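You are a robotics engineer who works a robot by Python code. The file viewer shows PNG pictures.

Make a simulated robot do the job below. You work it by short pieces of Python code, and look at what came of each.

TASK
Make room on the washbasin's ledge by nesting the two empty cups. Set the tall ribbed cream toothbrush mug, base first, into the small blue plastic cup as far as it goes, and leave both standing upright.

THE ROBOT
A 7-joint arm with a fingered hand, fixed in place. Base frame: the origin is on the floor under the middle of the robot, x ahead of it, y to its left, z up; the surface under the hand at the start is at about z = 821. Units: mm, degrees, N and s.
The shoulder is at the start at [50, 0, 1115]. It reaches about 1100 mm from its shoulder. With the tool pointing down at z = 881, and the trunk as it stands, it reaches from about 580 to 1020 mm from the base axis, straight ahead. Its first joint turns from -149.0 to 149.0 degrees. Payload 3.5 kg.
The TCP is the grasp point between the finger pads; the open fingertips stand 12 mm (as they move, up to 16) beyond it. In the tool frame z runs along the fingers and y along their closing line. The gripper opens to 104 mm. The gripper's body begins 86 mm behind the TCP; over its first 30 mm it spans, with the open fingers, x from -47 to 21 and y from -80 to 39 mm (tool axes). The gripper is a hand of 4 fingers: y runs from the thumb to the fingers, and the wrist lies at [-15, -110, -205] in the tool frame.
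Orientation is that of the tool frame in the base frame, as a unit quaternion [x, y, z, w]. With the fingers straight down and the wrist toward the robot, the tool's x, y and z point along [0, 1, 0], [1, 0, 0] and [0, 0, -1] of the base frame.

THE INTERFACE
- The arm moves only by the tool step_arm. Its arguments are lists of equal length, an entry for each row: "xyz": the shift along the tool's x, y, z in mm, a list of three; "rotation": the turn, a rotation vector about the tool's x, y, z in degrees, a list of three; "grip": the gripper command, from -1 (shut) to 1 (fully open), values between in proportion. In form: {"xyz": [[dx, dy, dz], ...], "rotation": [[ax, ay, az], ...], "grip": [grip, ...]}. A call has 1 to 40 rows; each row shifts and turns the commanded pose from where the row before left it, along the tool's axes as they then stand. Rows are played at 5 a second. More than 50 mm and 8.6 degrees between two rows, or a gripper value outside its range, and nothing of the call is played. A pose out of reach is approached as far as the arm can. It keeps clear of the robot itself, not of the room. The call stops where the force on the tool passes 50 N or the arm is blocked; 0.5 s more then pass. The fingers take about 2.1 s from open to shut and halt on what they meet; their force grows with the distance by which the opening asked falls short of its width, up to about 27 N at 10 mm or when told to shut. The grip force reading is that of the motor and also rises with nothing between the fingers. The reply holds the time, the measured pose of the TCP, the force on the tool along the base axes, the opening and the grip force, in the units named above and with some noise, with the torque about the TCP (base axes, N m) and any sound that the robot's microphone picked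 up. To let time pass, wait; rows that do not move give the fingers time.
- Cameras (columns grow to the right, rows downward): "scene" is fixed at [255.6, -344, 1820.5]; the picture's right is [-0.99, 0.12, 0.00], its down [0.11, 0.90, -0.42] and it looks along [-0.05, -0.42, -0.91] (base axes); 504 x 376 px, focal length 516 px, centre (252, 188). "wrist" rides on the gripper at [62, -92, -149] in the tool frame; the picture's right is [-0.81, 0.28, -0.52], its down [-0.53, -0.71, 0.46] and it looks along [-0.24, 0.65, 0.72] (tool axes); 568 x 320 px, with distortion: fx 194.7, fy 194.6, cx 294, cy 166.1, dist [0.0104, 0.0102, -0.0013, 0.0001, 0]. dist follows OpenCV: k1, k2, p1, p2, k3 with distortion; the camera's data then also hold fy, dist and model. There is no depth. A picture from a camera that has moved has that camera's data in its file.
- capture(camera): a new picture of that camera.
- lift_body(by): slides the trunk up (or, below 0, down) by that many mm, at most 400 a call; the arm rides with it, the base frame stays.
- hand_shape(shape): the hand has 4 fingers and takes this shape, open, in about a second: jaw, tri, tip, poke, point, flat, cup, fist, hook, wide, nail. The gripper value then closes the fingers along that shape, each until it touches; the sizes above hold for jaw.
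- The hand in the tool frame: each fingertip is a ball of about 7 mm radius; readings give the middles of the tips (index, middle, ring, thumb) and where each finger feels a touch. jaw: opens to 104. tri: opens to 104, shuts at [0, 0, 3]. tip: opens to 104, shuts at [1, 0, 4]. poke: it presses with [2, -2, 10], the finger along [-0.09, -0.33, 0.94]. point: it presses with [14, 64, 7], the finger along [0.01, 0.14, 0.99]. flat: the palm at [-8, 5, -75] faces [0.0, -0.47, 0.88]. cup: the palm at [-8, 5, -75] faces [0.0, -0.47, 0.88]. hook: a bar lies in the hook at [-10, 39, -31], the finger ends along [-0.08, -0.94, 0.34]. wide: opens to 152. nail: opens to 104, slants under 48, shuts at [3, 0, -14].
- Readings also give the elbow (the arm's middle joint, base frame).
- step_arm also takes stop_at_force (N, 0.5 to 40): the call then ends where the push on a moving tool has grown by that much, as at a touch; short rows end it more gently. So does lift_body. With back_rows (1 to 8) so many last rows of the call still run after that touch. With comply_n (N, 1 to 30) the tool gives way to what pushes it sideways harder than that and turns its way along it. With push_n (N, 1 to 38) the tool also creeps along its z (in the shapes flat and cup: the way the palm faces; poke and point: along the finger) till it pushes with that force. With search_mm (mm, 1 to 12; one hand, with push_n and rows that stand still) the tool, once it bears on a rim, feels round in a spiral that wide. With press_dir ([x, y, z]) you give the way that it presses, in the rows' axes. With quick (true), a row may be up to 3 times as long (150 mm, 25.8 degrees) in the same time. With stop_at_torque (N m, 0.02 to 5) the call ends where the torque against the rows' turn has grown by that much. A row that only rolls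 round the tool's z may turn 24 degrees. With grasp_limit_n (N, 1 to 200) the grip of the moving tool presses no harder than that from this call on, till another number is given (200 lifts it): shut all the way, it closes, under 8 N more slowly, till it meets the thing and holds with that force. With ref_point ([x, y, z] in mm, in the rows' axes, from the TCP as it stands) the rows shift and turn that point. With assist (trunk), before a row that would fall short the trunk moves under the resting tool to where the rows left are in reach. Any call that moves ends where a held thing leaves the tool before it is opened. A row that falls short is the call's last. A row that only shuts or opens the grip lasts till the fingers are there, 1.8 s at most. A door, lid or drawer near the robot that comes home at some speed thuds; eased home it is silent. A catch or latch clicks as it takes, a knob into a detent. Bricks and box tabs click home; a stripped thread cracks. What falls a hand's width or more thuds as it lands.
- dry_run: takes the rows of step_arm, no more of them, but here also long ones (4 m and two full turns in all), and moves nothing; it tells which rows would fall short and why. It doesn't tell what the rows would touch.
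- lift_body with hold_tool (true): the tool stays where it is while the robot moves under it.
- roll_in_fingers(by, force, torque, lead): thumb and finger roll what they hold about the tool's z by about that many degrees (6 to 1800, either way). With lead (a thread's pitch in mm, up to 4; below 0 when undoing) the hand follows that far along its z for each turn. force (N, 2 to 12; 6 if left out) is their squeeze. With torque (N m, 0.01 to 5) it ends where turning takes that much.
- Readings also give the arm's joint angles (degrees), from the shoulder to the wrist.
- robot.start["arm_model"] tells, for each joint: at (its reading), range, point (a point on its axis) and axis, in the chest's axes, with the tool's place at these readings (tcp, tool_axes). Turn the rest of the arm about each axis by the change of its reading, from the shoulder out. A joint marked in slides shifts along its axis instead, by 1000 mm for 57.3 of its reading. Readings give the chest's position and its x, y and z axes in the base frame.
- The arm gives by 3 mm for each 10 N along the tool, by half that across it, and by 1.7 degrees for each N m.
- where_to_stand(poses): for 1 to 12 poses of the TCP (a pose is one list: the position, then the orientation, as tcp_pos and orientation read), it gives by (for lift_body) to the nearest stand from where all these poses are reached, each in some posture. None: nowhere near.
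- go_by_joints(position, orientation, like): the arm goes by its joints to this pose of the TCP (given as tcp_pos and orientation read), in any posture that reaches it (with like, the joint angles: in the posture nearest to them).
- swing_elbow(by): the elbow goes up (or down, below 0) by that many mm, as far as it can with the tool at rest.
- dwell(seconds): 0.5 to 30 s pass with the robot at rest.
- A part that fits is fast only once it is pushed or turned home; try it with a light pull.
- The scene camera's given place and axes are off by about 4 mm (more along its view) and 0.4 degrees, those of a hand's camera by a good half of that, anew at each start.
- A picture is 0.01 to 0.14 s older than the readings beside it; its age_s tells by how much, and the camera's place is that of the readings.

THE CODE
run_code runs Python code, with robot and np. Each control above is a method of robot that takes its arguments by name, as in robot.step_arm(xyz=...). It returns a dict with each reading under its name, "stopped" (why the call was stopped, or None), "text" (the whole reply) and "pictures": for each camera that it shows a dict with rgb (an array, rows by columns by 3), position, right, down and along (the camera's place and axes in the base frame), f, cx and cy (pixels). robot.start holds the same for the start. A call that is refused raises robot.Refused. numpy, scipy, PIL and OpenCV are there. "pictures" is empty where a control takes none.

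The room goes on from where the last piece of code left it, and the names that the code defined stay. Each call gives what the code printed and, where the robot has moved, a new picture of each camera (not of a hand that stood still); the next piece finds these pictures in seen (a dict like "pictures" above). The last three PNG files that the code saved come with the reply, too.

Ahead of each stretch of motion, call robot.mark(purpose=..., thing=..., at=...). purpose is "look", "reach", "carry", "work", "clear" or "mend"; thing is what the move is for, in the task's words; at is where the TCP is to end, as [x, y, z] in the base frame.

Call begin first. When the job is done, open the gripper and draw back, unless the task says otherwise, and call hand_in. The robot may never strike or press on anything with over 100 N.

Request:
begin()

```text
The code runs in /workdir/runs/start0.
time_s: 0.0
tcp_pos: [342.6, -484.0, 1243.9]
orientation: [0.707, 0.707, 0.0, 0.0]
contact_force: [-0.7, 0.7, 0.5]
torque: [0.01, -0.03, 0.0]
opening: 103.5
gripper_force: 0.0
shape: jaw
fingertips: [[5.9, 58.5, 3.3], [-10.7, 59.2, 2.4], [-27.4, 59.5, -0.1], [0.0, -58.9, 1.8]]
joint angles: [69.7, 122.0, 6.5, 6.5, 35.6, -104.3, -55.2]
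elbow: [203.4, -417.7, 1392.7]
trunk travel left (down, up): [-600.0, 110.0]
chest position: [-0.7, 1.3, 1118.0]
chest axes: [[1.0, 0.0004, 0.0009], [-0.0004, 1.0, -0.0001], [-0.0009, 0.0001, 1.0]]
at 0 s; pictures: scene, wrist
```

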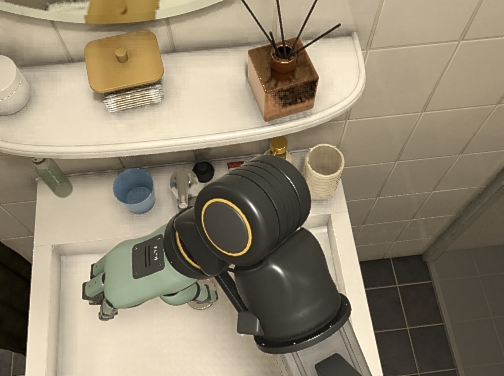

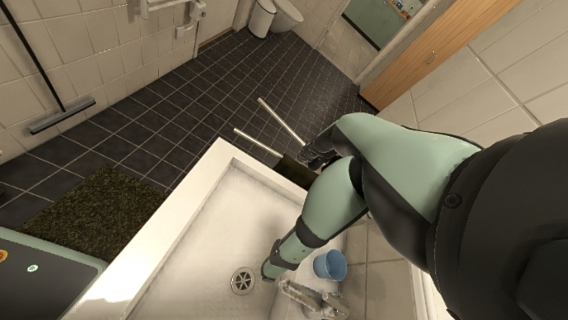

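```python
import numpy as np, cv2, json
from PIL import Image
s=robot.start
for k,v in s.items():
    if k!='pictures': print(k, v)
for c,p in s['pictures'].items():
    print(c,{k:v for k,v in p.items() if k!='rgb'})
def up(img,name,box=None,k=3):
    im=Image.fromarray(img)
    if box: im=im.crop(box)
    im=im.resize((im.width*k,im.height*k),Image.LANCZOS); im.save(name)
up(s['pictures']['scene']['rgb'],'a.png',k=3)
up(s['pictures']['wrist']['rgb'],'b.png',k=3)
```

```text
stopped None
text time_s: 0.0
tcp_pos: [342.6, -484.0, 1243.9]
orientation: [0.707, 0.707, 0.0, 0.0]
contact_force: [-0.7, 0.7, 0.5]
torque: [0.01, -0.03, 0.0]
opening: 103.5
gripper_force: 0.0
shape: jaw
fingertips: [[5.9, 58.5, 3.3], [-10.7, 59.2, 2.4], [-27.4, 59.5, -0.1], [0.0, -58.9, 1.8]]
joint angles: [69.7, 122.0, 6.5, 6.5, 35.6, -104.3, -55.2]
elbow: [203.4, -417.7, 1392.7]
trunk travel left (down, up): [-600.0, 110.0]
chest position: [-0.7, 1.3, 1118.0]
chest axes: [[1.0, 0.0004, 0.0009], [-0.0004, 1.0, -0.0001], [-0.0009, 0.0001, 1.0]]
time_s 0.0
tcp_pos [342.6, -484.0, 1243.9]
orientation [0.707, 0.707, 0.0, 0.0]
contact_force [-0.7, 0.7, 0.5]
torque [0.01, -0.03, 0.0]
opening 103.5
gripper_force 0.0
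shape jaw
fingertips [[5.9, 58.5, 3.3], [-10.7, 59.2, 2.4], [-27.4, 59.5, -0.1], [0.0, -58.9, 1.8]]
joint angles [69.7, 122.0, 6.5, 6.5, 35.6, -104.3, -55.2]
elbow [203.4, -417.7, 1392.7]
trunk travel left (down, up) [-600.0, 110.0]
chest position [-0.7, 1.3, 1118.0]
chest axes [[1.0, 0.0004, 0.0009], [-0.0004, 1.0, -0.0001], [-0.0009, 0.0001, 1.0]]
arm_model {'at': [69.73, 121.98, 6.48, 6.48, 35.62, -104.26, -55.2], 'range': [[-147.0, 147.0], [38.0, 138.0], [0.0, 14.0], [0.0, 14.0], [-164.0, 164.0], [-115.0, 115.0], [-172.0, 172.0]], 'point': [[50.9, -0.1, -132.2], [51.0, -0.1, -2.2], [166.7, -312.9, 205.9], [205.9, -418.9, 276.3], [205.9, -418.9, 276.3], [235.3, -498.4, 329.2], [274.4, -498.4, 277.3]], 'axis': [[-0.0009, 0.0001, -1.0], [-0.9381, -0.3464, 0.0008], [0.2943, -0.7958, 0.5293], [0.2943, -0.7958, 0.5293], [0.2943, -0.7958, 0.5293], [-0.6561, -0.5709, -0.4935], [0.601, 0.0002, -0.7993]], 'slides': [False, False, True, True, False, False, False], 'tcp': [345.6, -483.4, 123.9], 'tool_axes': [[-0.0002, 1.0, 0.0001], [1.0, 0.0002, -0.0011], [-0.0011, 0.0001, -1.0]]}
scene {'position': array([ 255.6, -344. , 1820.5]), 'right': array([-0.9928,  0.1202,  0.    ]), 'down': array([ 0.1088,  0.8989, -0.4245]), 'along': array([-0.051 , -0.4214, -0.9054]), 'f': 516.5, 'cx': 252.0, 'cy': 188.0, 'age_s': 0.036}
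wrist {'position': array([ 250.6, -422.6, 1394. ]), 'right': array([ 0.2751, -0.8106,  0.517 ]), 'down': array([-0.7132, -0.5327, -0.4556]), 'along': array([ 0.6448, -0.2434, -0.7246]), 'f': 194.7, 'cx': 294.0, 'cy': 166.1, 'fy': 194.6, 'dist': array([ 0.0104,  0.0102, -0.0013,  0.0001,  0.    ]), 'model': 'radial', 'age_s': 0.043}
at 0 s; pictures: a.png, b.png
```

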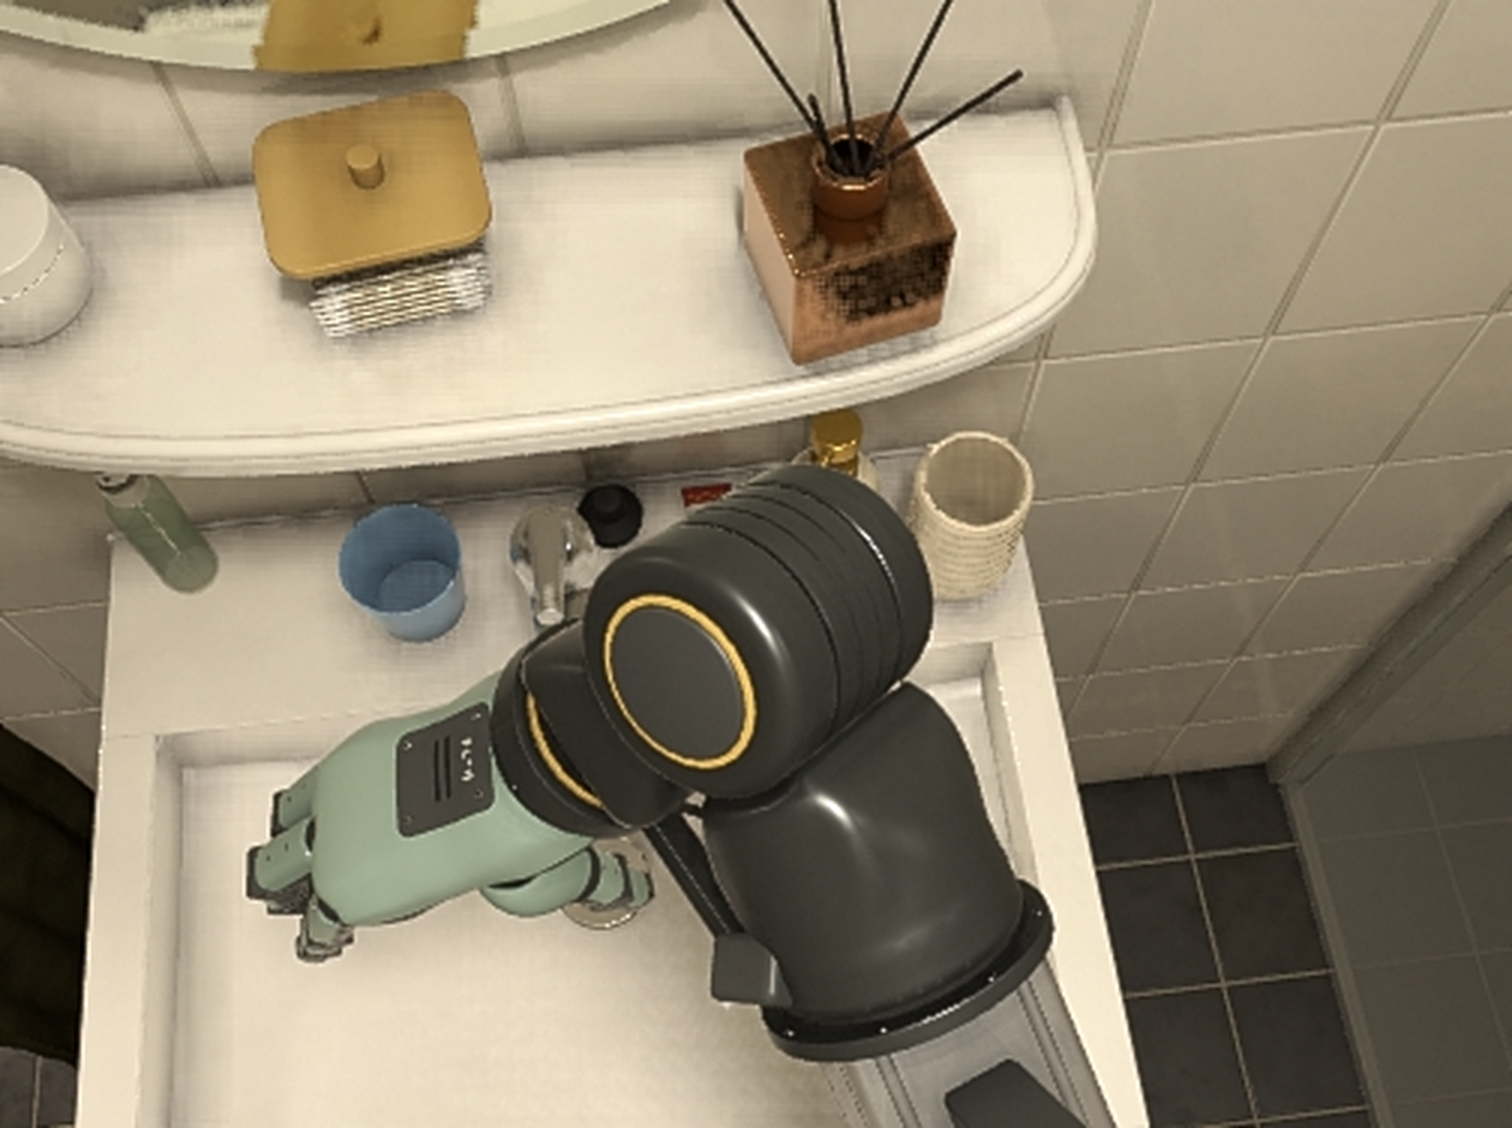

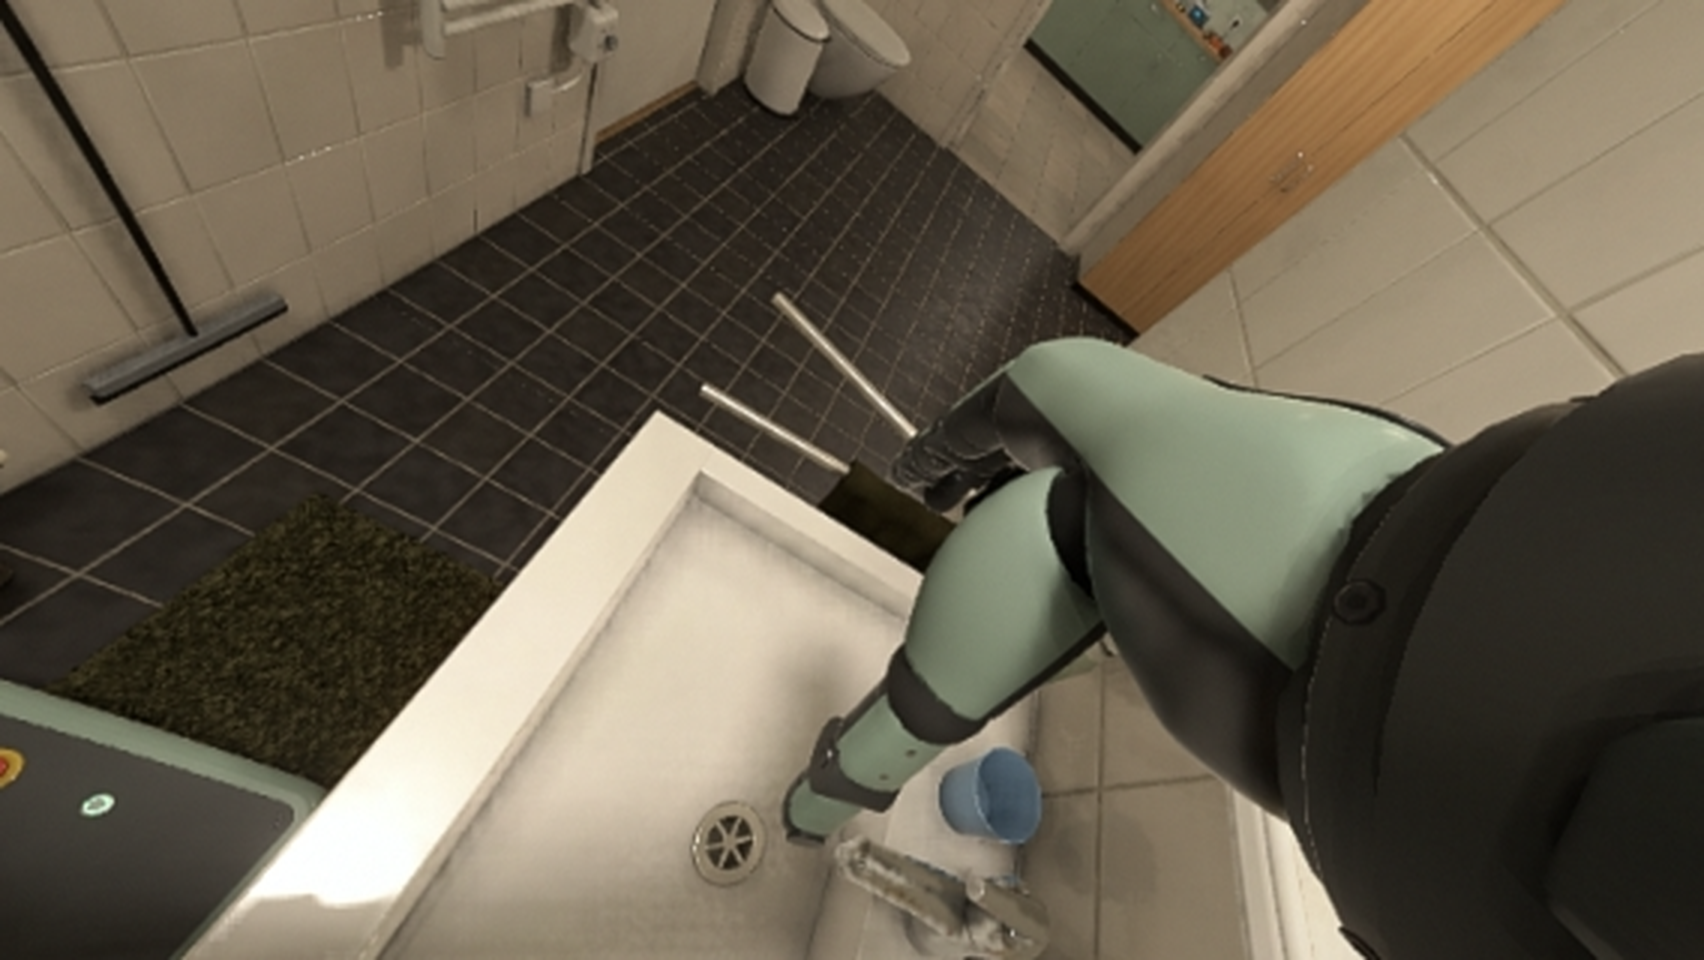

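```python
from scipy.spatial.transform import Rotation as R
def ray(p,u,v):
    if 'dist' in p:
        K=np.array([[p['f'],0,p['cx']],[0,p['fy'],p['cy']],[0,0,1.]])
        x,y=cv2.undistortPoints(np.array([[[u,v]]],float),K,np.array(p['dist'])).ravel()
    else:
        x,y=(u-p['cx'])/p['f'],(v-p['cy'])/p['f']
    d=p['along']+x*p['right']+y*p['down']
    return np.array(p['position'],float),d/np.linalg.norm(d)
def proj(p,X):
    X=np.atleast_2d(X)-p['position']
    c=np.stack([X@p['right'],X@p['down'],X@p['along']],1)
    if 'dist' in p:
        K=np.array([[p['f'],0,p['cx']],[0,p['fy'],p['cy']],[0,0,1.]])
        return cv2.projectPoints(c,np.zeros(3),np.zeros(3),K,np.array(p['dist']))[0].reshape(-1,2)
    return c[:,:2]/c[:,2:]*p['f']+[p['cx'],p['cy']]
def onz(p,u,v,z):
    o,d=ray(p,u,v); return o+d*(z-o[2])/d[2]
def tri(*obs):
    A=np.zeros((3,3));b=np.zeros(3);rs=[]
    for p,u,v in obs:
        o,d=ray(p,u,v);M=np.eye(3)-np.outer(d,d);A+=M;b+=M@o;rs.append((o,M))
    X=np.linalg.solve(A,b)
    return X,[np.linalg.norm(M@(X-o)) for o,M in rs]
def avg(cam,n=8):
    ims=[];
    for i in range(n):
        r=robot.capture(camera=cam)
        p=r['pictures'][cam]; ims.append(p['rgb'].astype(float))
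    p=dict(p); p['rgb']=np.clip(np.mean(ims,0),0,255).astype(np.uint8); return p
S0=avg('scene'); W0=avg('wrist')
print({k:v for k,v in W0.items() if k!='rgb'})
def zoom(p,box,k,name,pts=None,grid=10):
    x0,y0,x1,y1=box
    im=cv2.resize(p['rgb'][y0:y1,x0:x1],None,fx=k,fy=k,interpolation=cv2.INTER_CUBIC).copy()
    if grid:
        for x in range((x0//grid+1)*grid,x1,grid):
            X=int((x-x0+.5)*k); cv2.line(im,(X,0),(X,8),(255,0,0),1); cv2.putText(im,str(x),(X-12,20),0,.4,(255,0,0),1)
        for y in range((y0//grid+1)*grid,y1,grid):
            Y=int((y-y0+.5)*k); cv2.line(im,(0,Y),(8,Y),(255,0,0),1); cv2.putText(im,str(y),(10,Y+4),0,.4,(255,0,0),1)
    if pts is not None:
        for u,v in pts: cv2.circle(im,(int(round((u-x0+.5)*k)),int(round((v-y0+.5)*k))),1,(255,0,0),-1)
    Image.fromarray(im).save(name)
zoom(S0,(100,140,230,230),10,'a.png')
zoom(S0,(240,120,370,240),9,'b.png')
zoom(W0,(220,220,440,320),7,'c.png')
```

```text
{'position': array([ 250.6, -422.6, 1394. ]), 'right': array([ 0.2751, -0.8106,  0.517 ]), 'down': array([-0.7132, -0.5327, -0.4556]), 'along': array([ 0.6448, -0.2434, -0.7246]), 'f': 194.7, 'cx': 294.0, 'cy': 166.1, 'fy': 194.6, 'dist': array([ 0.0104,  0.0102, -0.0013,  0.0001,  0.    ]), 'model': 'radial', 'age_s': 0.043}
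at 0 s; pictures: a.png, b.png, c.png
```

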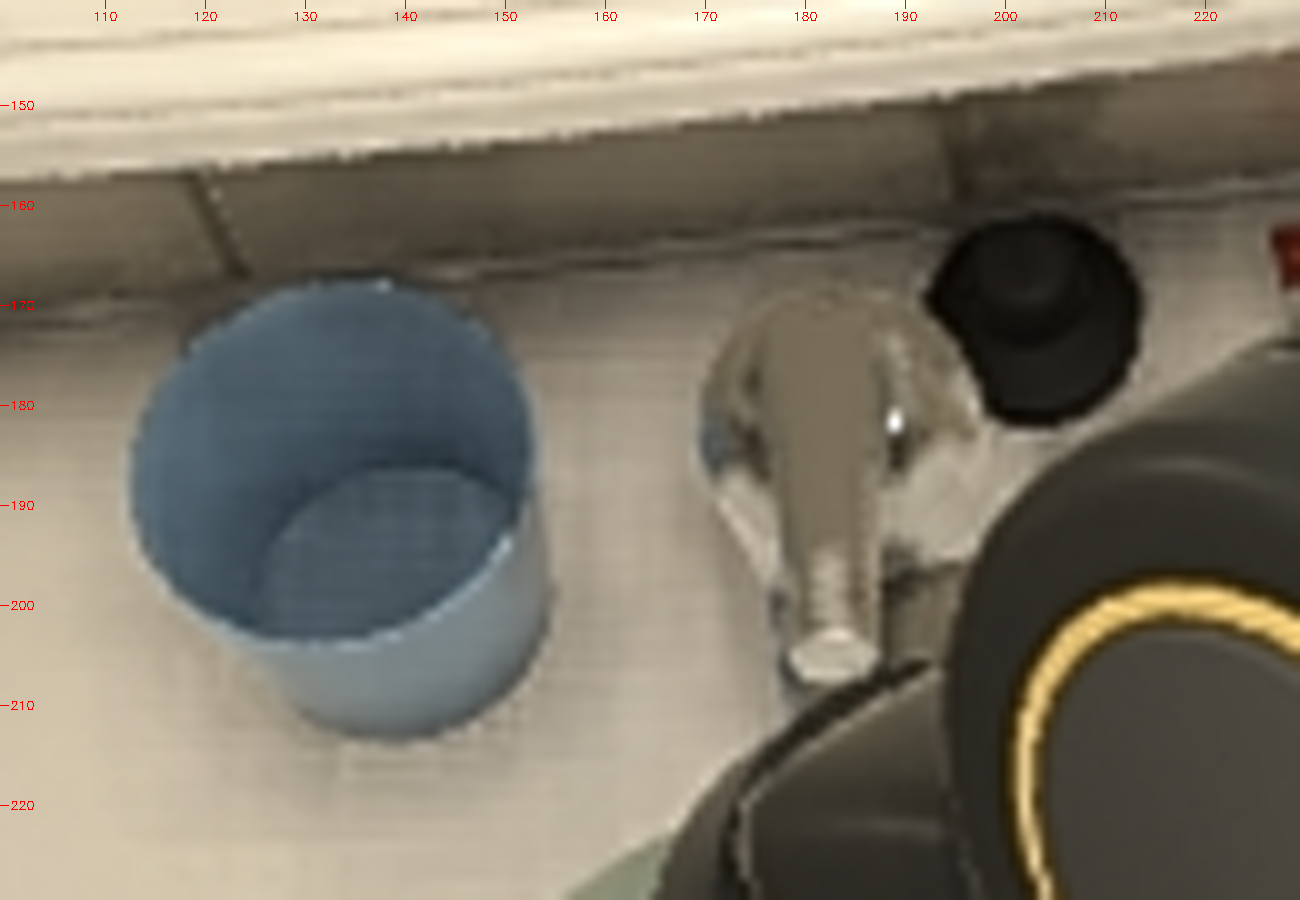

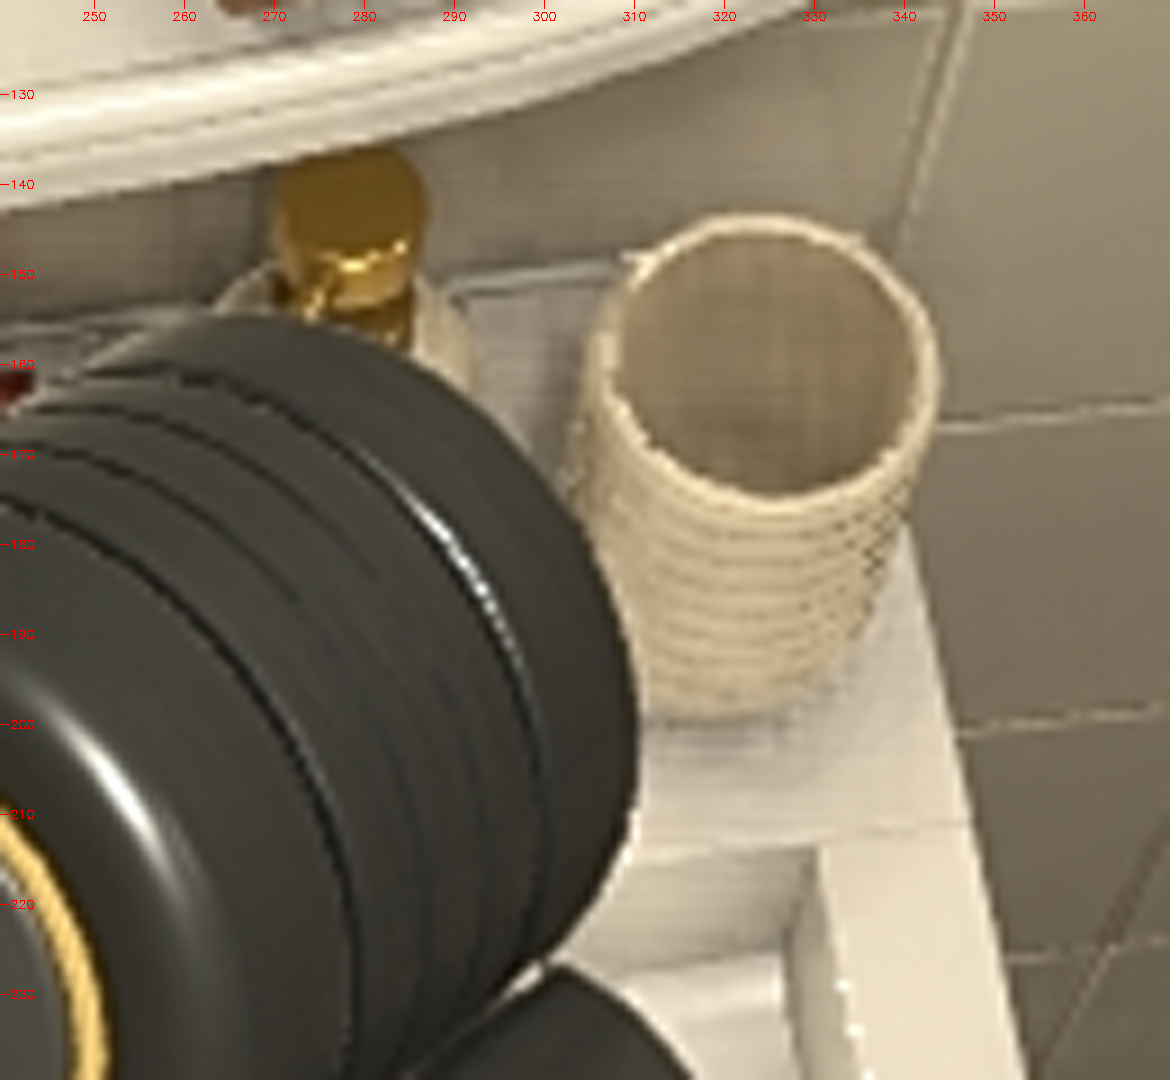

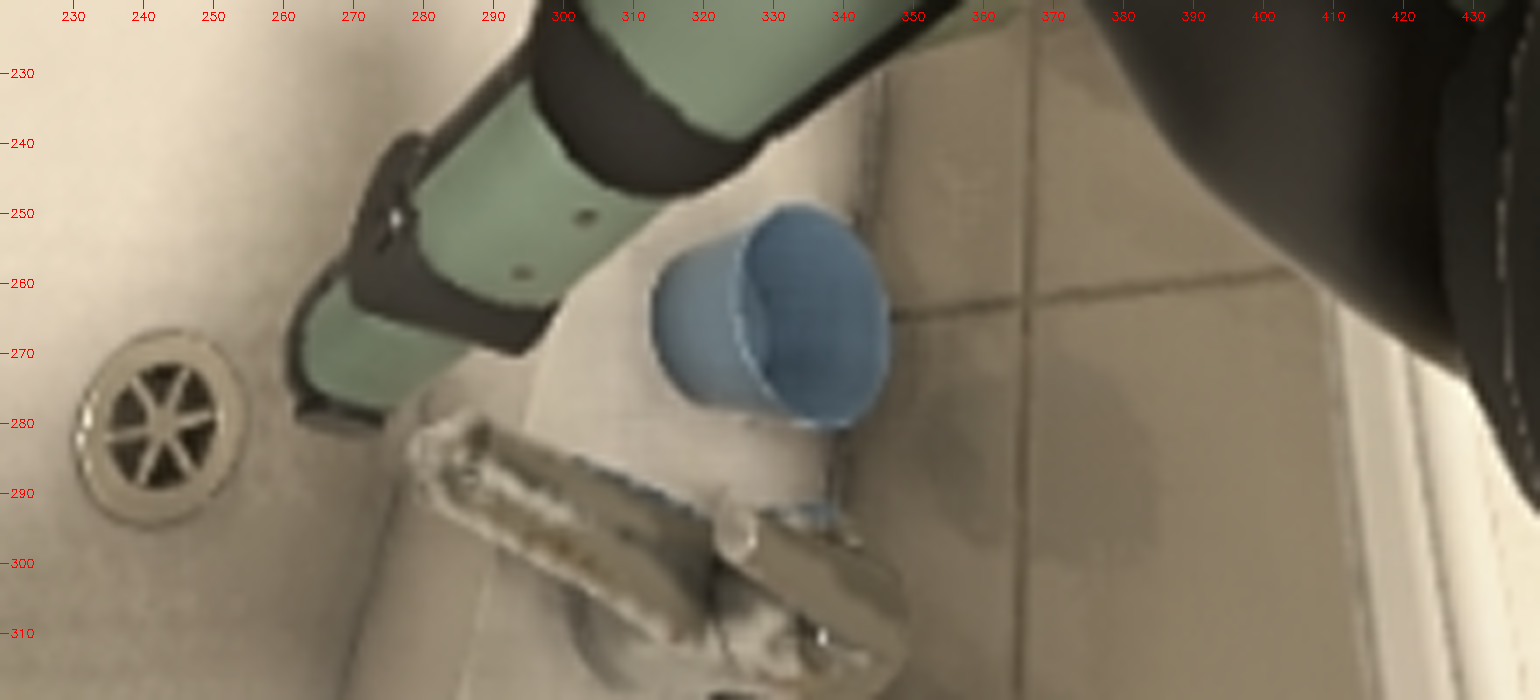

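```python
from scipy.optimize import least_squares
print('cup rim',tri((S0,132.7,185.7),(W0,335.3,264.6)))
print('lever tip',tri((S0,182.8,205),(W0,324.7,295.5)))
print('drain',tri((S0,201,294),(W0,242.7,280.5)))
# circle fit
cupS=[(112.5,187),(114,179.5),(119,173.5),(126,169.3),(135,167.5),(143,169.3),(149,173.8),(152.8,181),(152.8,188),(150.5,193.5),(145,199.3),(138,203),(131,204),(123,202.5),(116.5,198),(113.3,192.5)]
cupW=[(333.5,248.7),(339,251),(344,257),(346.7,265),(346,273),(342.5,278.5),(337,280.6),(331,278.5),(326.5,272),(324.5,264),(325.5,256),(329,250.5)]
def cres(q,obs):
    r=[]
    for p,pts in obs:
        for u,v in pts:
            X=onz(p,u,v,q[2]); r.append(np.hypot(*(X[:2]-q[:2]))-q[3])
    return np.array(r)
f=least_squares(cres,[430,-760,900,40],args=([(S0,cupS),(W0,cupW)],)); print('rim',f.x,np.std(f.fun))
bS=[(127,208.5),(131,211.8),(138,213.7),(145,212.3),(151,207.5),(154.3,201)]
bW=[(315.5,256.5),(313,260.5),(312.5,265),(314,271),(317.5,275.5),(321,277.3)]
f=least_squares(cres,[430,-760,820,30],args=([(S0,bS),(W0,bW)],)); print('base',f.x,np.std(f.fun))
for z in (800,821,840,860,880):
    print(z,[onz(S0,u,v,z).round() for u,v in [(347,211),(331,213),(52,245),(34,247),(38,178),(300,150.5),(138,167)]])
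```

```text
cup rim (array([ 426.15245689, -775.52182615,  958.70810438]), [np.float64(1.1685484796973178), np.float64(1.1685484796970365)])
lever tip (array([ 327.90130998, -684.58086247, 1052.09368631]), [np.float64(0.8363188661136408), np.float64(0.8363188661134594)])
drain (array([ 321.971724  , -581.22580445,  873.19086589]), [np.float64(0.2847038689044561), np.float64(0.28470386890451155)])
rim [ 425.17963367 -773.44462256  963.43379183   37.30085773] 1.2114575668860734
base [-251387.79276975  606710.71686263     906.70637697  657583.0916788 ] 8.39147674883912
800 [array([   3., -741.,  800.]), array([  38., -740.,  800.]), array([ 626., -739.,  800.]), array([ 663., -739.,  800.]), array([ 663., -900.,  800.]), array([  79., -899.,  800.]), array([ 444., -901.,  800.])]
821 [array([   8., -732.,  821.]), array([  42., -732.,  821.]), array([ 618., -731.,  821.]), array([ 654., -731.,  821.]), array([ 655., -888.,  821.]), array([  83., -887.,  821.]), array([ 440., -889.,  821.])]
840 [array([  13., -725.,  840.]), array([  46., -725.,  840.]), array([ 611., -724.,  840.]), array([ 647., -724.,  840.]), array([ 647., -878.,  840.]), array([  86., -877.,  840.]), array([ 436., -879.,  840.])]
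860 [array([  18., -717.,  860.]), array([  51., -717.,  860.]), array([ 604., -716.,  860.]), array([ 639., -716.,  860.]), array([ 639., -867.,  860.]), array([  90., -866.,  860.]), array([ 433., -868.,  860.])]
880 [array([  23., -710.,  880.]), array([  55., -709.,  880.]), array([ 597., -708.,  880.]), array([ 631., -708.,  880.]), array([ 631., -856.,  880.]), array([  93., -855.,  880.]), array([ 429., -857.,  880.])]
at 0 s; pictures: none, as the robot has not moved
```

```python
def circ(x,y,z,r,n=360):
    t=np.linspace(0,2*np.pi,n,endpoint=False); return np.stack([x+r*np.cos(t),y+r*np.sin(t),np.full(n,z)],1)
def pxres(p,C,pts):
    P=proj(p,C); out=[]
    c=P.mean(0)
    for q in np.array(pts,float):
        i=np.argmin(((P-q)**2).sum(1)); t=P[(i+1)%len(P)]-P[i-1]; n=np.array([t[1],-t[0]]); n/=np.linalg.norm(n)
        if n@(P[i]-c)<0: n=-n
        out.append((q-P[i])@n)
    return out
def res(q):
    x,y,z,r,z0,r0=q
    return np.r_[pxres(S0,circ(x,y,z,r),cupS),pxres(W0,circ(x,y,z,r),cupW),pxres(S0,circ(x,y,z0,r0),bS),pxres(W0,circ(x,y,z0,r0),bW)]
f=least_squares(res,[426,-775,960,37,880,30],diff_step=1e-4); print(f.x,np.std(f.fun)); q=f.x
zoom(S0,(100,140,230,230),10,'a.png',np.r_[proj(S0,circ(*q[:4],90)),proj(S0,circ(*q[:2],*q[4:],90))])
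zoom(W0,(280,230,380,300),12,'b.png',np.r_[proj(W0,circ(*q[:4],90)),proj(W0,circ(*q[:2],*q[4:],90))])
zoom(S0,(0,200,260,376),5,'c.png',grid=20)
```

```text
[ 424.7425658  -772.83946708  964.51578935   37.09745871  898.96651096
   28.04750141] 0.5658581813497544
at 0 s; pictures: a.png, b.png, c.png
```

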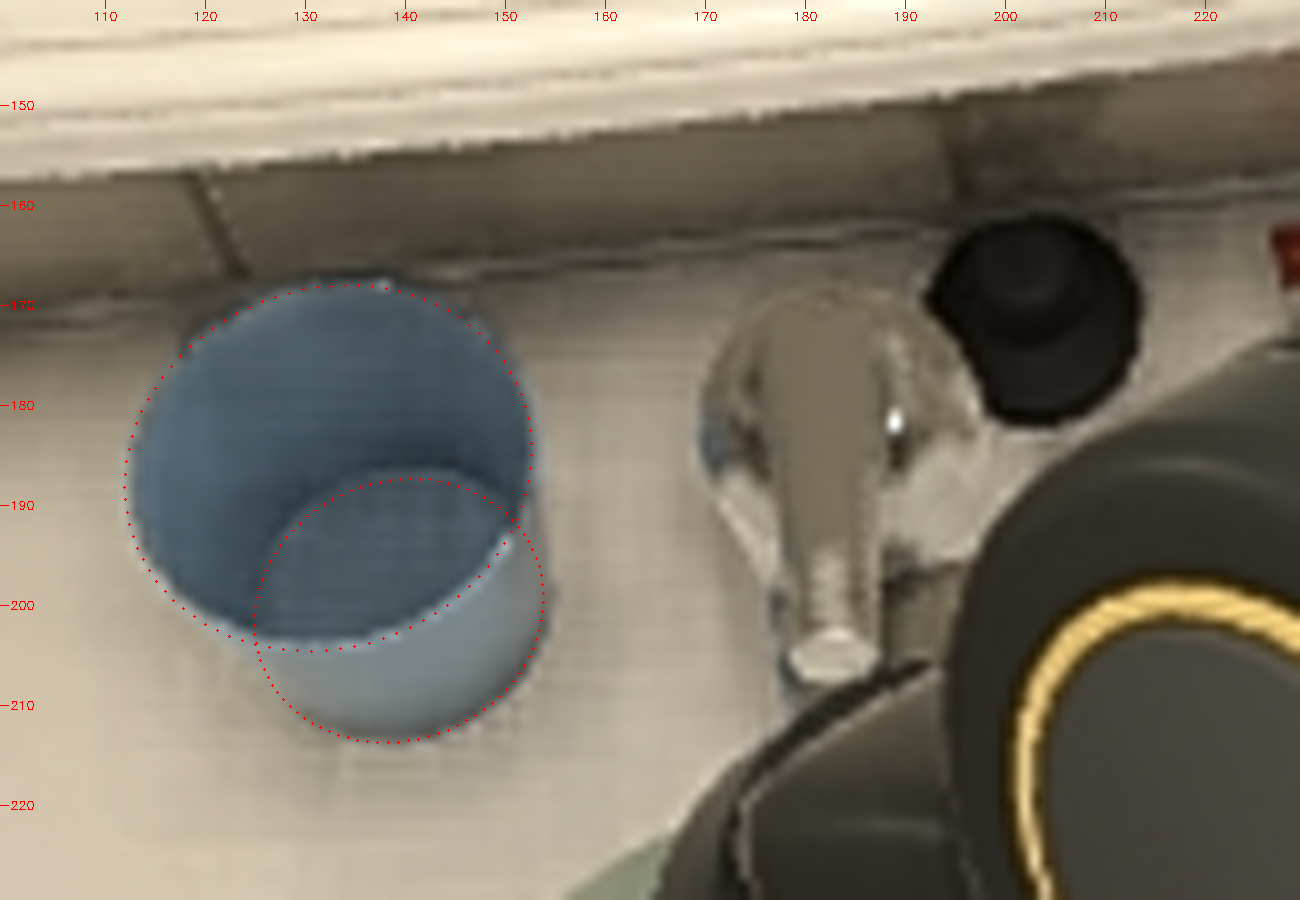

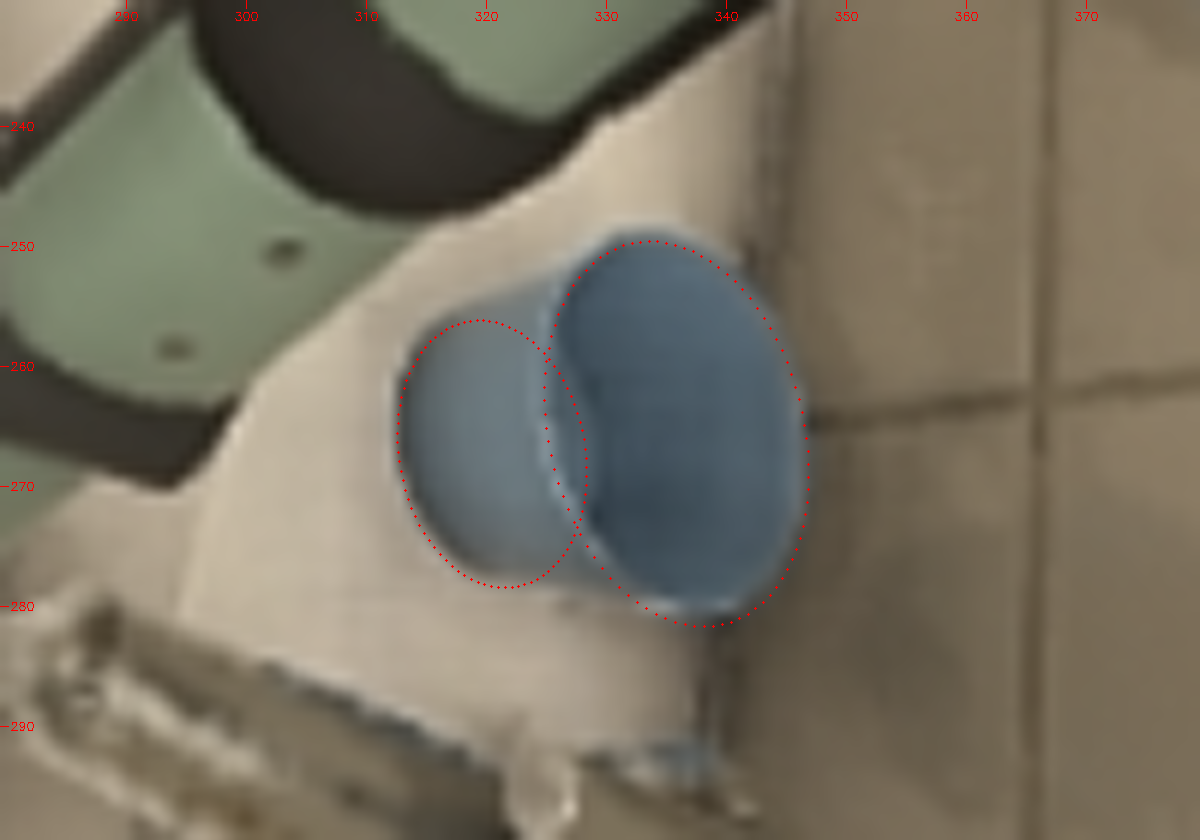

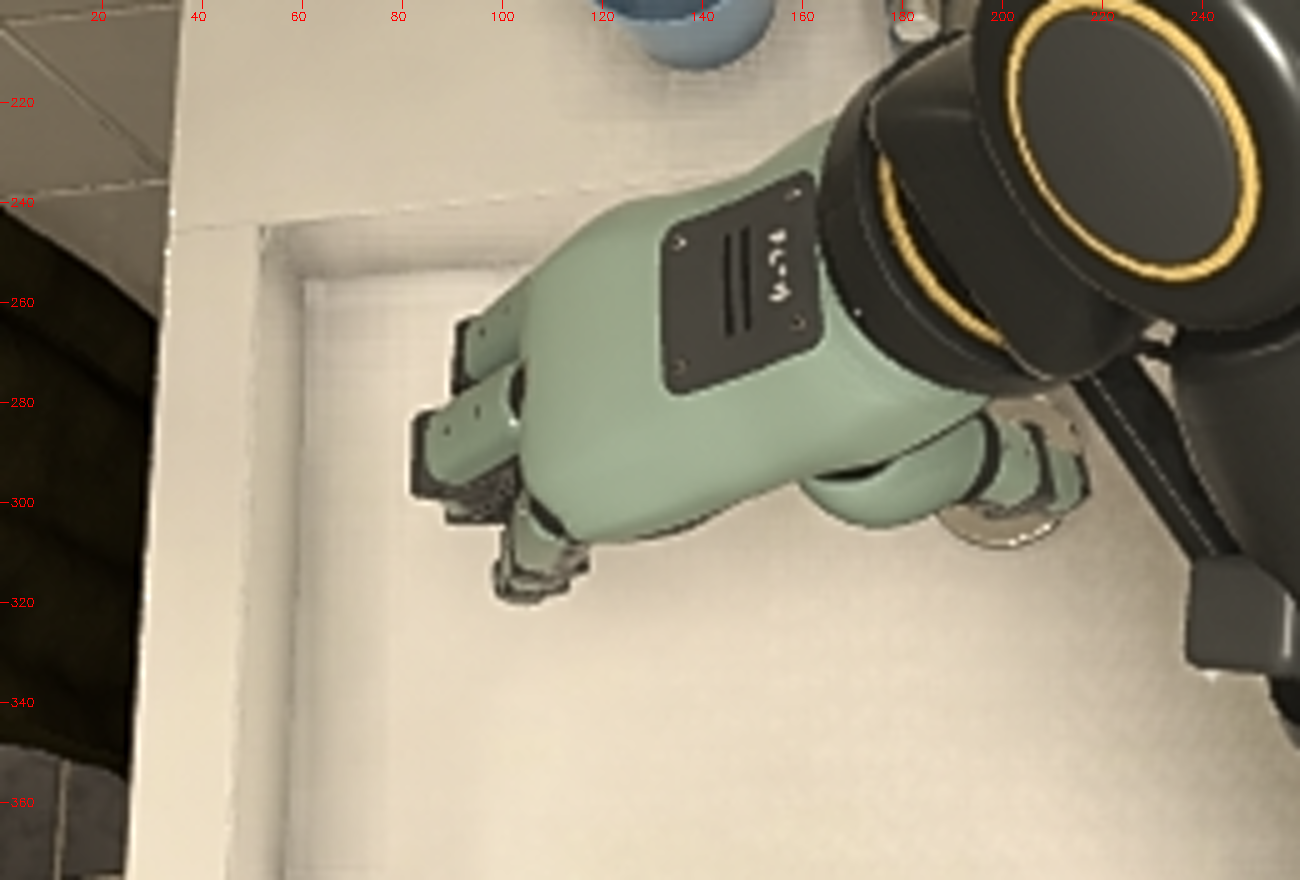

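```python
def ony(p,u,v,y):
    o,d=ray(p,u,v); return o+d*(y-o[1])/d[1]
for zl in (870,885,900):
    wy=onz(S0,138,167,zl)[1]
    print('ledge',zl,'wall',wy)
    sb=[ony(S0,u,v,wy).round() for u,v in [(25,66),(72,62),(175,52),(245,46),(350,36)]]
    print(' shelf back',sb)
    zs=sb[2][2]
    print(' shelf front',[onz(S0,u,v,zs-10).round() for u,v in [(0,153),(60,158),(110,157),(170,152),(240,143),(290,133),(330,120),(355,103),(366,75)]])
    print(' wrist wall/ledge',[onz(W0,u,v,zl).round() for u,v in [(344,240),(339,287)]], 'front of ledge',[onz(W0,u,v,zl).round() for u,v in [(295,275),(286,315)]],onz(S0,100,240,zl).round())
    print(' corner',onz(W0,219.5,137.3,zl).round(),onz(W0,233.5,156.5,zl).round(), onz(S0,52,245,zl).round(),onz(S0,34,247,zl).round())
    mugS=[(305.5,160),(307,152.5),(312,147),(318,144),(324,143.2),(331,144.5),(338,149),(342.5,155),(344,161),(342,168),(337,173),(330,176),(324,176.5),(317,174.7),(311,171),(307,166)]
    mb=[(311,199),(316,200),(322,199.5),(328,197.3),(333,193),(336,188)]
    def res(q):
        x,y,z,r,r0=q
        return np.r_[pxres(S0,circ(x,y,z,r),mugS),pxres(S0,circ(x,y,zl,r0),mb)]
    f=least_squares(res,[110,-780,1000,32,30],diff_step=1e-4); print(' mug',f.x,np.std(f.fun))
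zoom(W0,(380,200,520,320),8,'a.png')
```

```text
ledge 870 wall -862.4947055379197
 shelf back [array([ 527., -862., 1212.]), array([ 460., -862., 1211.]), array([ 308., -862., 1212.]), array([ 203., -862., 1210.]), array([  43., -862., 1210.])]
 shelf front [array([ 556., -726., 1202.]), array([ 475., -708., 1202.]), array([ 407., -701., 1202.]), array([ 326., -699., 1202.]), array([ 229., -702., 1202.]), array([ 158., -709., 1202.]), array([  99., -724., 1202.]), array([  58., -748., 1202.]), array([  32., -794., 1202.])]
 wrist wall/ledge [array([ 555., -870.,  870.]), array([ 408., -871.,  870.])] front of ledge [array([ 384., -715.,  870.]), array([ 294., -718.,  870.])] [ 508. -711.  870.]
 corner [ 646. -334.  870.] [ 612. -402.  870.] [ 600. -712.  870.] [ 635. -712.  870.]
 mug [  67.0371292  -779.76326836  973.57356154   35.29754964   36.41195163] 0.25854398787894106
ledge 885 wall -854.3122535830867
 shelf back [array([ 523., -854., 1222.]), array([ 456., -854., 1221.]), array([ 307., -854., 1221.]), array([ 204., -854., 1220.]), array([  47., -854., 1220.])]
 shelf front [array([ 552., -720., 1211.]), array([ 471., -703., 1211.]), array([ 405., -696., 1211.]), array([ 325., -694., 1211.]), array([ 229., -697., 1211.]), array([ 159., -704., 1211.]), array([ 101., -718., 1211.]), array([  61., -742., 1211.]), array([  35., -788., 1211.])]
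 wrist wall/ledge [array([ 547., -857.,  885.]), array([ 404., -858.,  885.])] front of ledge [array([ 380., -707.,  885.]), array([ 293., -709.,  885.])] [ 504. -705.  885.]
 corner [ 635. -336.  885.] [ 601. -402.  885.] [ 595. -706.  885.] [ 629. -706.  885.]
 mug [  70.01286547 -772.88643493  986.93901321   34.74051465   35.83734248] 0.2585439881591474
ledge 900 wall -846.1298016282536
 shelf back [array([ 519., -846., 1232.]), array([ 453., -846., 1231.]), array([ 306., -846., 1231.]), array([ 205., -846., 1230.]), array([  50., -846., 1230.])]
 shelf front [array([ 547., -714., 1221.]), array([ 468., -697., 1221.]), array([ 402., -690., 1221.]), array([ 323., -688., 1221.]), array([ 230., -691., 1221.]), array([ 161., -698., 1221.]), array([ 104., -712., 1221.]), array([  64., -735., 1221.]), array([  39., -780., 1221.])]
 wrist wall/ledge [array([ 538., -845.,  900.]), array([ 399., -845.,  900.])] front of ledge [array([ 376., -698.,  900.]), array([ 292., -701.,  900.])] [ 500. -700.  900.]
 corner [ 623. -339.  900.] [ 591. -403.  900.] [ 590. -700.  900.] [ 623. -701.  900.]
 mug [  72.98865115 -766.00945174 1000.30476284   34.18346772   35.26262672] 0.2585439878604091
at 0 s; pictures: a.png
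```

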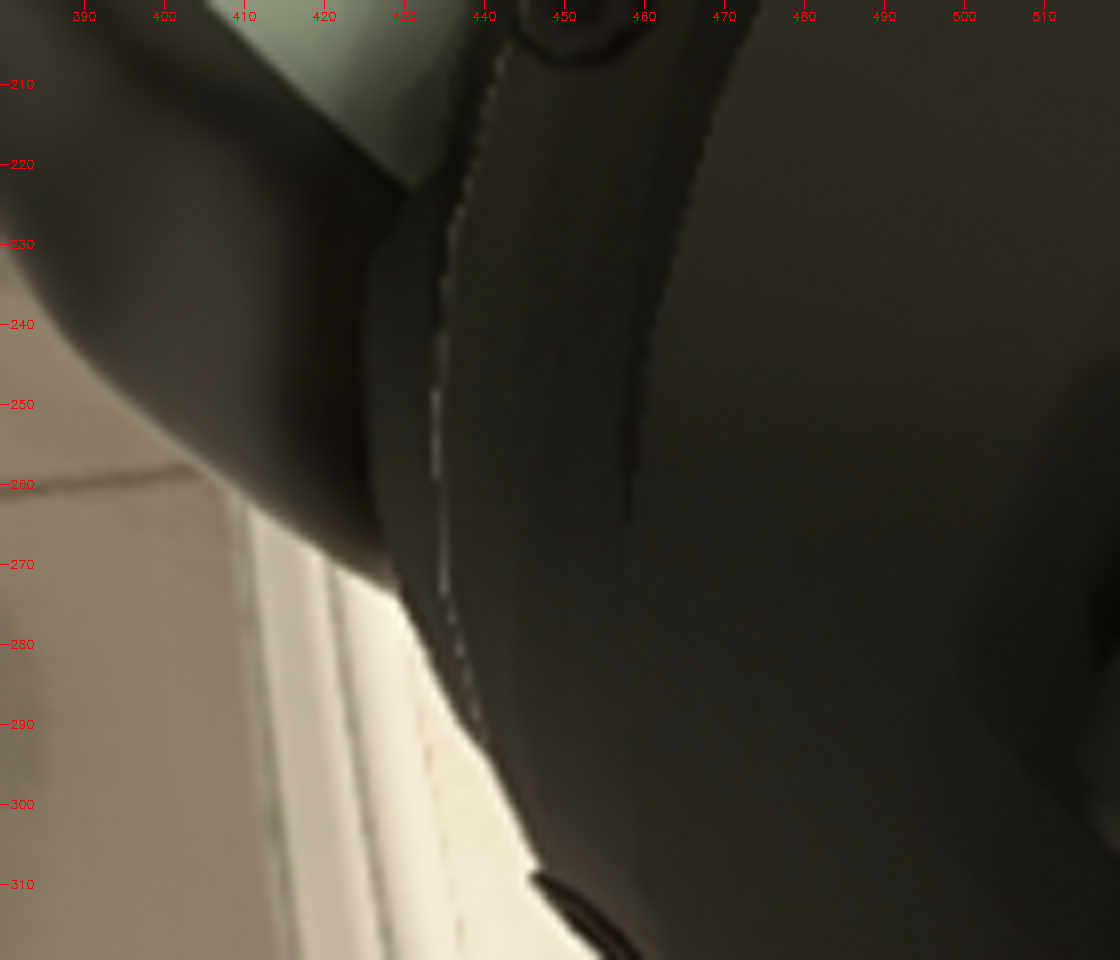

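```python
am=robot.start['arm_model']
AT=np.array(am['at']);PT=np.array(am['point']);AX=np.array(am['axis']);AX/=np.linalg.norm(AX,axis=1)[:,None];SL=am['slides'];RG=np.array(am['range'])
TA=R.from_matrix(np.array(am['tool_axes']).T).as_matrix()
CH=np.array(robot.start['chest position']) if 'chest position' in robot.start else None
def fk(q,ch=None,full=False):
    ch=CH if ch is None else ch
    Rm=np.eye(3);t=np.zeros(3);pts=[]
    for i in range(7):
        d=q[i]-AT[i]
        if SL[i]: Ri=np.eye(3);ti=AX[i]*d*1000/57.3
        else: Ri=R.from_rotvec(AX[i]*np.radians(d)).as_matrix();ti=PT[i]-Ri@PT[i]
        t=t+Rm@ti;Rm=Rm@Ri;pts.append(Rm@PT[i]+t+ch)
    p=Rm@np.array(am['tcp'])+t+ch
    return (p,Rm@TA,np.array(pts)) if full else (p,Rm@TA)
def ik(p,M,q0,ch=None):
    def r(x):
        q=np.r_[x[:3],x[2],x[3:]];pp,MM=fk(q,ch)
        return np.r_[pp-p,R.from_matrix(M.T@MM).as_rotvec()*200]
    x0=np.r_[q0[:3],q0[4:]]
    f=least_squares(r,x0);x=f.x
    return np.r_[x[:3],x[2],x[3:]],np.linalg.norm(f.fun)
def side(th,tilt=0):
    th=np.radians(th);z=np.array([-np.sin(th),-np.cos(th),0]);x=np.array([0,0,1.]);y=np.cross(z,x)
    M=np.stack([x,y,z],1)
    return M@R.from_euler('y',-tilt,degrees=True).as_matrix()
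print(fk(AT)[0], side(0,10)[:,2])
rng=np.random.default_rng(0)
def allik(p,M):
    out=[]
    for i in range(12):
        q0=np.r_[80,85,6,6,rng.uniform(-160,160),rng.uniform(-110,110),rng.uniform(-170,170)]
        q,e=ik(p,M,q0); q[4:]=(q[4:]+180)%360-180
        if e<1 and not any(np.abs(q-o).max()<1 for o in out): out.append(q)
    return [o.round(1) for o in out]
for name,p,th in [('pre',[40,-650,990],-20),('pre0',[73,-650,990],0),('grasp',[73,-766,975],-20),('grasp0',[73,-766,975],0),('grasp-35',[73,-766,975],-35),('mid',[250,-620,1100],-5),('cup',[425,-773,1020],10),('cup20',[425,-773,1020],20)]:
    print(name,allik(np.array(p,float),side(th)))
```

```text
[ 344.9 -482.1 1241.9] [ 0.         -0.98480775 -0.17364818]
pre [array([  86.8,   71.5,    1.3,    1.3, -130.7,  -27.1, -135.9]), array([86.8, 71.5,  1.3,  1.3, 49.3, 27.1, 44.1])]
pre0 [array([73.4, 73.2,  2.5,  2.5, 78. , 55.4, 20.6]), array([  73.4,   73.2,    2.5,    2.5, -102. ,  -55.4, -159.4])]
grasp [array([84. , 73.9,  4.6,  4.6, 56.9, 27.8, 36.5]), array([  84. ,   73.9,    4.6,    4.6, -123.1,  -27.8, -143.6])]
grasp0 [array([76.7, 74.9,  5.7,  5.7, 77.9, 52. , 19.3]), array([  76.7,   74.9,    5.7,    5.7, -102.1,  -51.9, -160.7])]
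grasp-35 [array([90.5, 73.8,  4.5,  4.5,  5.5, 16.3, 84.8]), array([  90.5,   73.8,    4.5,    4.5, -174.5,  -16.3,  -95.2])]
mid [array([  54.4,   86.5,    2.9,    2.9,  -91.4,  -67.7, -176.2]), array([54.4, 86.5,  2.9,  2.9, 88.6, 67.7,  3.8])]
cup [array([48.7, 82. , 11.3, 11.3, 89.8, 88.3,  8. ]), array([  48.7,   82. ,   11.3,   11.3,  -90.2,  -88.3, -172. ])]
cup20 [array([48.4, 82.4, 12.5, 12.5, 91.2, 98.5,  7.7]), array([  48.4,   82.4,   12.5,   12.5,  -88.8,  -98.5, -172.3])]
at 0 s; pictures: none, as the robot has not moved
```

```python
HP=np.array([[x,y,z] for x in (-47,24) for y,z in [(74,11),(74,-40),(60,-80),(-68,11),(-68,-40),(-80,-100),(20,-115)]]+[[75,-92,-149]],float)
def boxd(P,lo,hi):
    return np.linalg.norm(np.maximum(0,np.maximum(np.array(lo)-P,P-np.array(hi))),axis=1).min()
OB={'shelf':([30,-860,1190],[620,-685,1500]),'tap':([295,-810,900],[355,-670,1065]),'spout':([300,-700,900],[350,-600,1010]),'mug':([38,-801,900],[108,-731,1010]),'disp':([110,-840,900],[190,-730,1080]),'cup':([387,-811,900],[463,-735,970]),'rim':([20,-860,0],[630,-335,900])}
def clear(p,M):
    P=HP@M.T+p
    return {k:round(boxd(P,*v)) for k,v in OB.items()}
def jpath(qa,qb,n=11):
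    for s in np.linspace(0,1,n):
        q=qa+(qb-qa)*s;p,M,pts=fk(q,full=True)
        print(round(s,2),p.round(),M[:,2].round(2),'wrist',pts[5].round(),clear(p,M))
for p,th,tl in [([50,-640,1000],-15,0),([50,-620,1010],-10,0)]:
    qb,e=ik(np.array(p,float),side(th,tl),np.array([86.8,71.5,1.3,1.3,49.3,27.1,44.1]));print(qb.round(1),e)
    jpath(AT,qb)
```

```text
[82.7 72.6  1.1  1.1 62.  33.7 32.6] 8.439967313842994e-11
0.0 [ 345. -482. 1242.] [-0.  0. -1.] wrist [ 235. -497. 1447.] {'shelf': 156, 'tap': 218, 'spout': 233, 'mug': 344, 'disp': 266, 'cup': 332, 'rim': 331}
0.1 [ 367. -518. 1205.] [ 0.15  0.02 -0.99] wrist [ 226. -510. 1392.] {'shelf': 102, 'tap': 170, 'spout': 180, 'mug': 312, 'disp': 233, 'cup': 279, 'rim': 282}
0.2 [ 380. -555. 1175.] [ 0.31  0.01 -0.95] wrist [ 216. -518. 1337.] {'shelf': 54, 'tap': 129, 'spout': 133, 'mug': 289, 'disp': 210, 'cup': 232, 'rim': 238}
0.3 [ 381. -590. 1148.] [ 0.47 -0.03 -0.88] wrist [ 204. -521. 1284.] {'shelf': 12, 'tap': 97, 'spout': 92, 'mug': 271, 'disp': 193, 'cup': 191, 'rim': 199}
0.4 [ 369. -624. 1125.] [ 0.61 -0.11 -0.78] wrist [ 191. -519. 1232.] {'shelf': 0, 'tap': 63, 'spout': 56, 'mug': 246, 'disp': 167, 'cup': 158, 'rim': 166}
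0.5 [ 343. -653. 1103.] [ 0.71 -0.24 -0.66] wrist [ 176. -511. 1183.] {'shelf': 5, 'tap': 34, 'spout': 28, 'mug': 206, 'disp': 104, 'cup': 143, 'rim': 138}
0.6 [ 304. -676. 1082.] [ 0.75 -0.39 -0.53] wrist [ 161. -499. 1137.] {'shelf': 24, 'tap': 28, 'spout': 6, 'mug': 141, 'disp': 41, 'cup': 147, 'rim': 115}
0.7 [ 251. -689. 1061.] [ 0.73 -0.56 -0.39] wrist [ 146. -483. 1094.] {'shelf': 58, 'tap': 32, 'spout': 32, 'mug': 74, 'disp': 0, 'cup': 153, 'rim': 95}
0.8 [ 189. -689. 1040.] [ 0.63 -0.73 -0.25] wrist [ 132. -463. 1054.] {'shelf': 96, 'tap': 47, 'spout': 60, 'mug': 21, 'disp': 0, 'cup': 176, 'rim': 78}
0.9 [ 120. -673. 1019.] [ 0.47 -0.87 -0.12] wrist [ 117. -440. 1017.] {'shelf': 135, 'tap': 109, 'spout': 114, 'mug': 15, 'disp': 46, 'cup': 225, 'rim': 64}
1.0 [  50. -640. 1000.] [ 0.26 -0.97  0.  ] wrist [ 104. -413.  985.] {'shelf': 174, 'tap': 180, 'spout': 181, 'mug': 83, 'disp': 97, 'cup': 287, 'rim': 53}
[79.7 73.5  0.7  0.7 69.6 40.3 26.1] 2.754314081679123e-13
0.0 [ 345. -482. 1242.] [-0.  0. -1.] wrist [ 235. -497. 1447.] {'shelf': 156, 'tap': 218, 'spout': 233, 'mug': 344, 'disp': 266, 'cup': 332, 'rim': 331}
0.1 [ 372. -517. 1208.] [ 0.17  0.01 -0.99] wrist [ 229. -508. 1392.] {'shelf': 106, 'tap': 171, 'spout': 182, 'mug': 317, 'disp': 237, 'cup': 284, 'rim': 284}
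0.2 [ 390. -551. 1181.] [ 0.34 -0.01 -0.94] wrist [ 221. -514. 1338.] {'shelf': 59, 'tap': 133, 'spout': 138, 'mug': 299, 'disp': 219, 'cup': 242, 'rim': 243}
0.3 [ 394. -585. 1159.] [ 0.5  -0.06 -0.86] wrist [ 211. -514. 1285.] {'shelf': 19, 'tap': 101, 'spout': 100, 'mug': 286, 'disp': 205, 'cup': 207, 'rim': 207}
0.4 [ 384. -618. 1140.] [ 0.64 -0.15 -0.75] wrist [ 200. -510. 1234.] {'shelf': 3, 'tap': 77, 'spout': 68, 'mug': 263, 'disp': 185, 'cup': 178, 'rim': 178}
0.5 [ 358. -647. 1121.] [ 0.73 -0.27 -0.62] wrist [ 188. -501. 1186.] {'shelf': 0, 'tap': 56, 'spout': 43, 'mug': 227, 'disp': 128, 'cup': 158, 'rim': 153}
0.6 [ 317. -669. 1102.] [ 0.76 -0.43 -0.48] wrist [ 175. -487. 1141.] {'shelf': 6, 'tap': 32, 'spout': 21, 'mug': 164, 'disp': 64, 'cup': 147, 'rim': 131}
0.7 [ 262. -681. 1081.] [ 0.72 -0.6  -0.34] wrist [ 162. -470. 1099.] {'shelf': 41, 'tap': 36, 'spout': 19, 'mug': 96, 'disp': 11, 'cup': 150, 'rim': 112}
0.8 [ 196. -678. 1057.] [ 0.6  -0.77 -0.21] wrist [ 149. -449. 1060.] {'shelf': 84, 'tap': 44, 'spout': 62, 'mug': 31, 'disp': 0, 'cup': 177, 'rim': 95}
0.9 [ 123. -658. 1033.] [ 0.41 -0.91 -0.1 ] wrist [ 136. -425. 1026.] {'shelf': 125, 'tap': 107, 'spout': 114, 'mug': 33, 'disp': 54, 'cup': 227, 'rim': 78}
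1.0 [  50. -620. 1010.] [ 0.17 -0.98  0.  ] wrist [ 123. -399.  995.] {'shelf': 169, 'tap': 183, 'spout': 181, 'mug': 105, 'disp': 111, 'cup': 292, 'rim': 63}
at 0 s; pictures: none, as the robot has not moved
```

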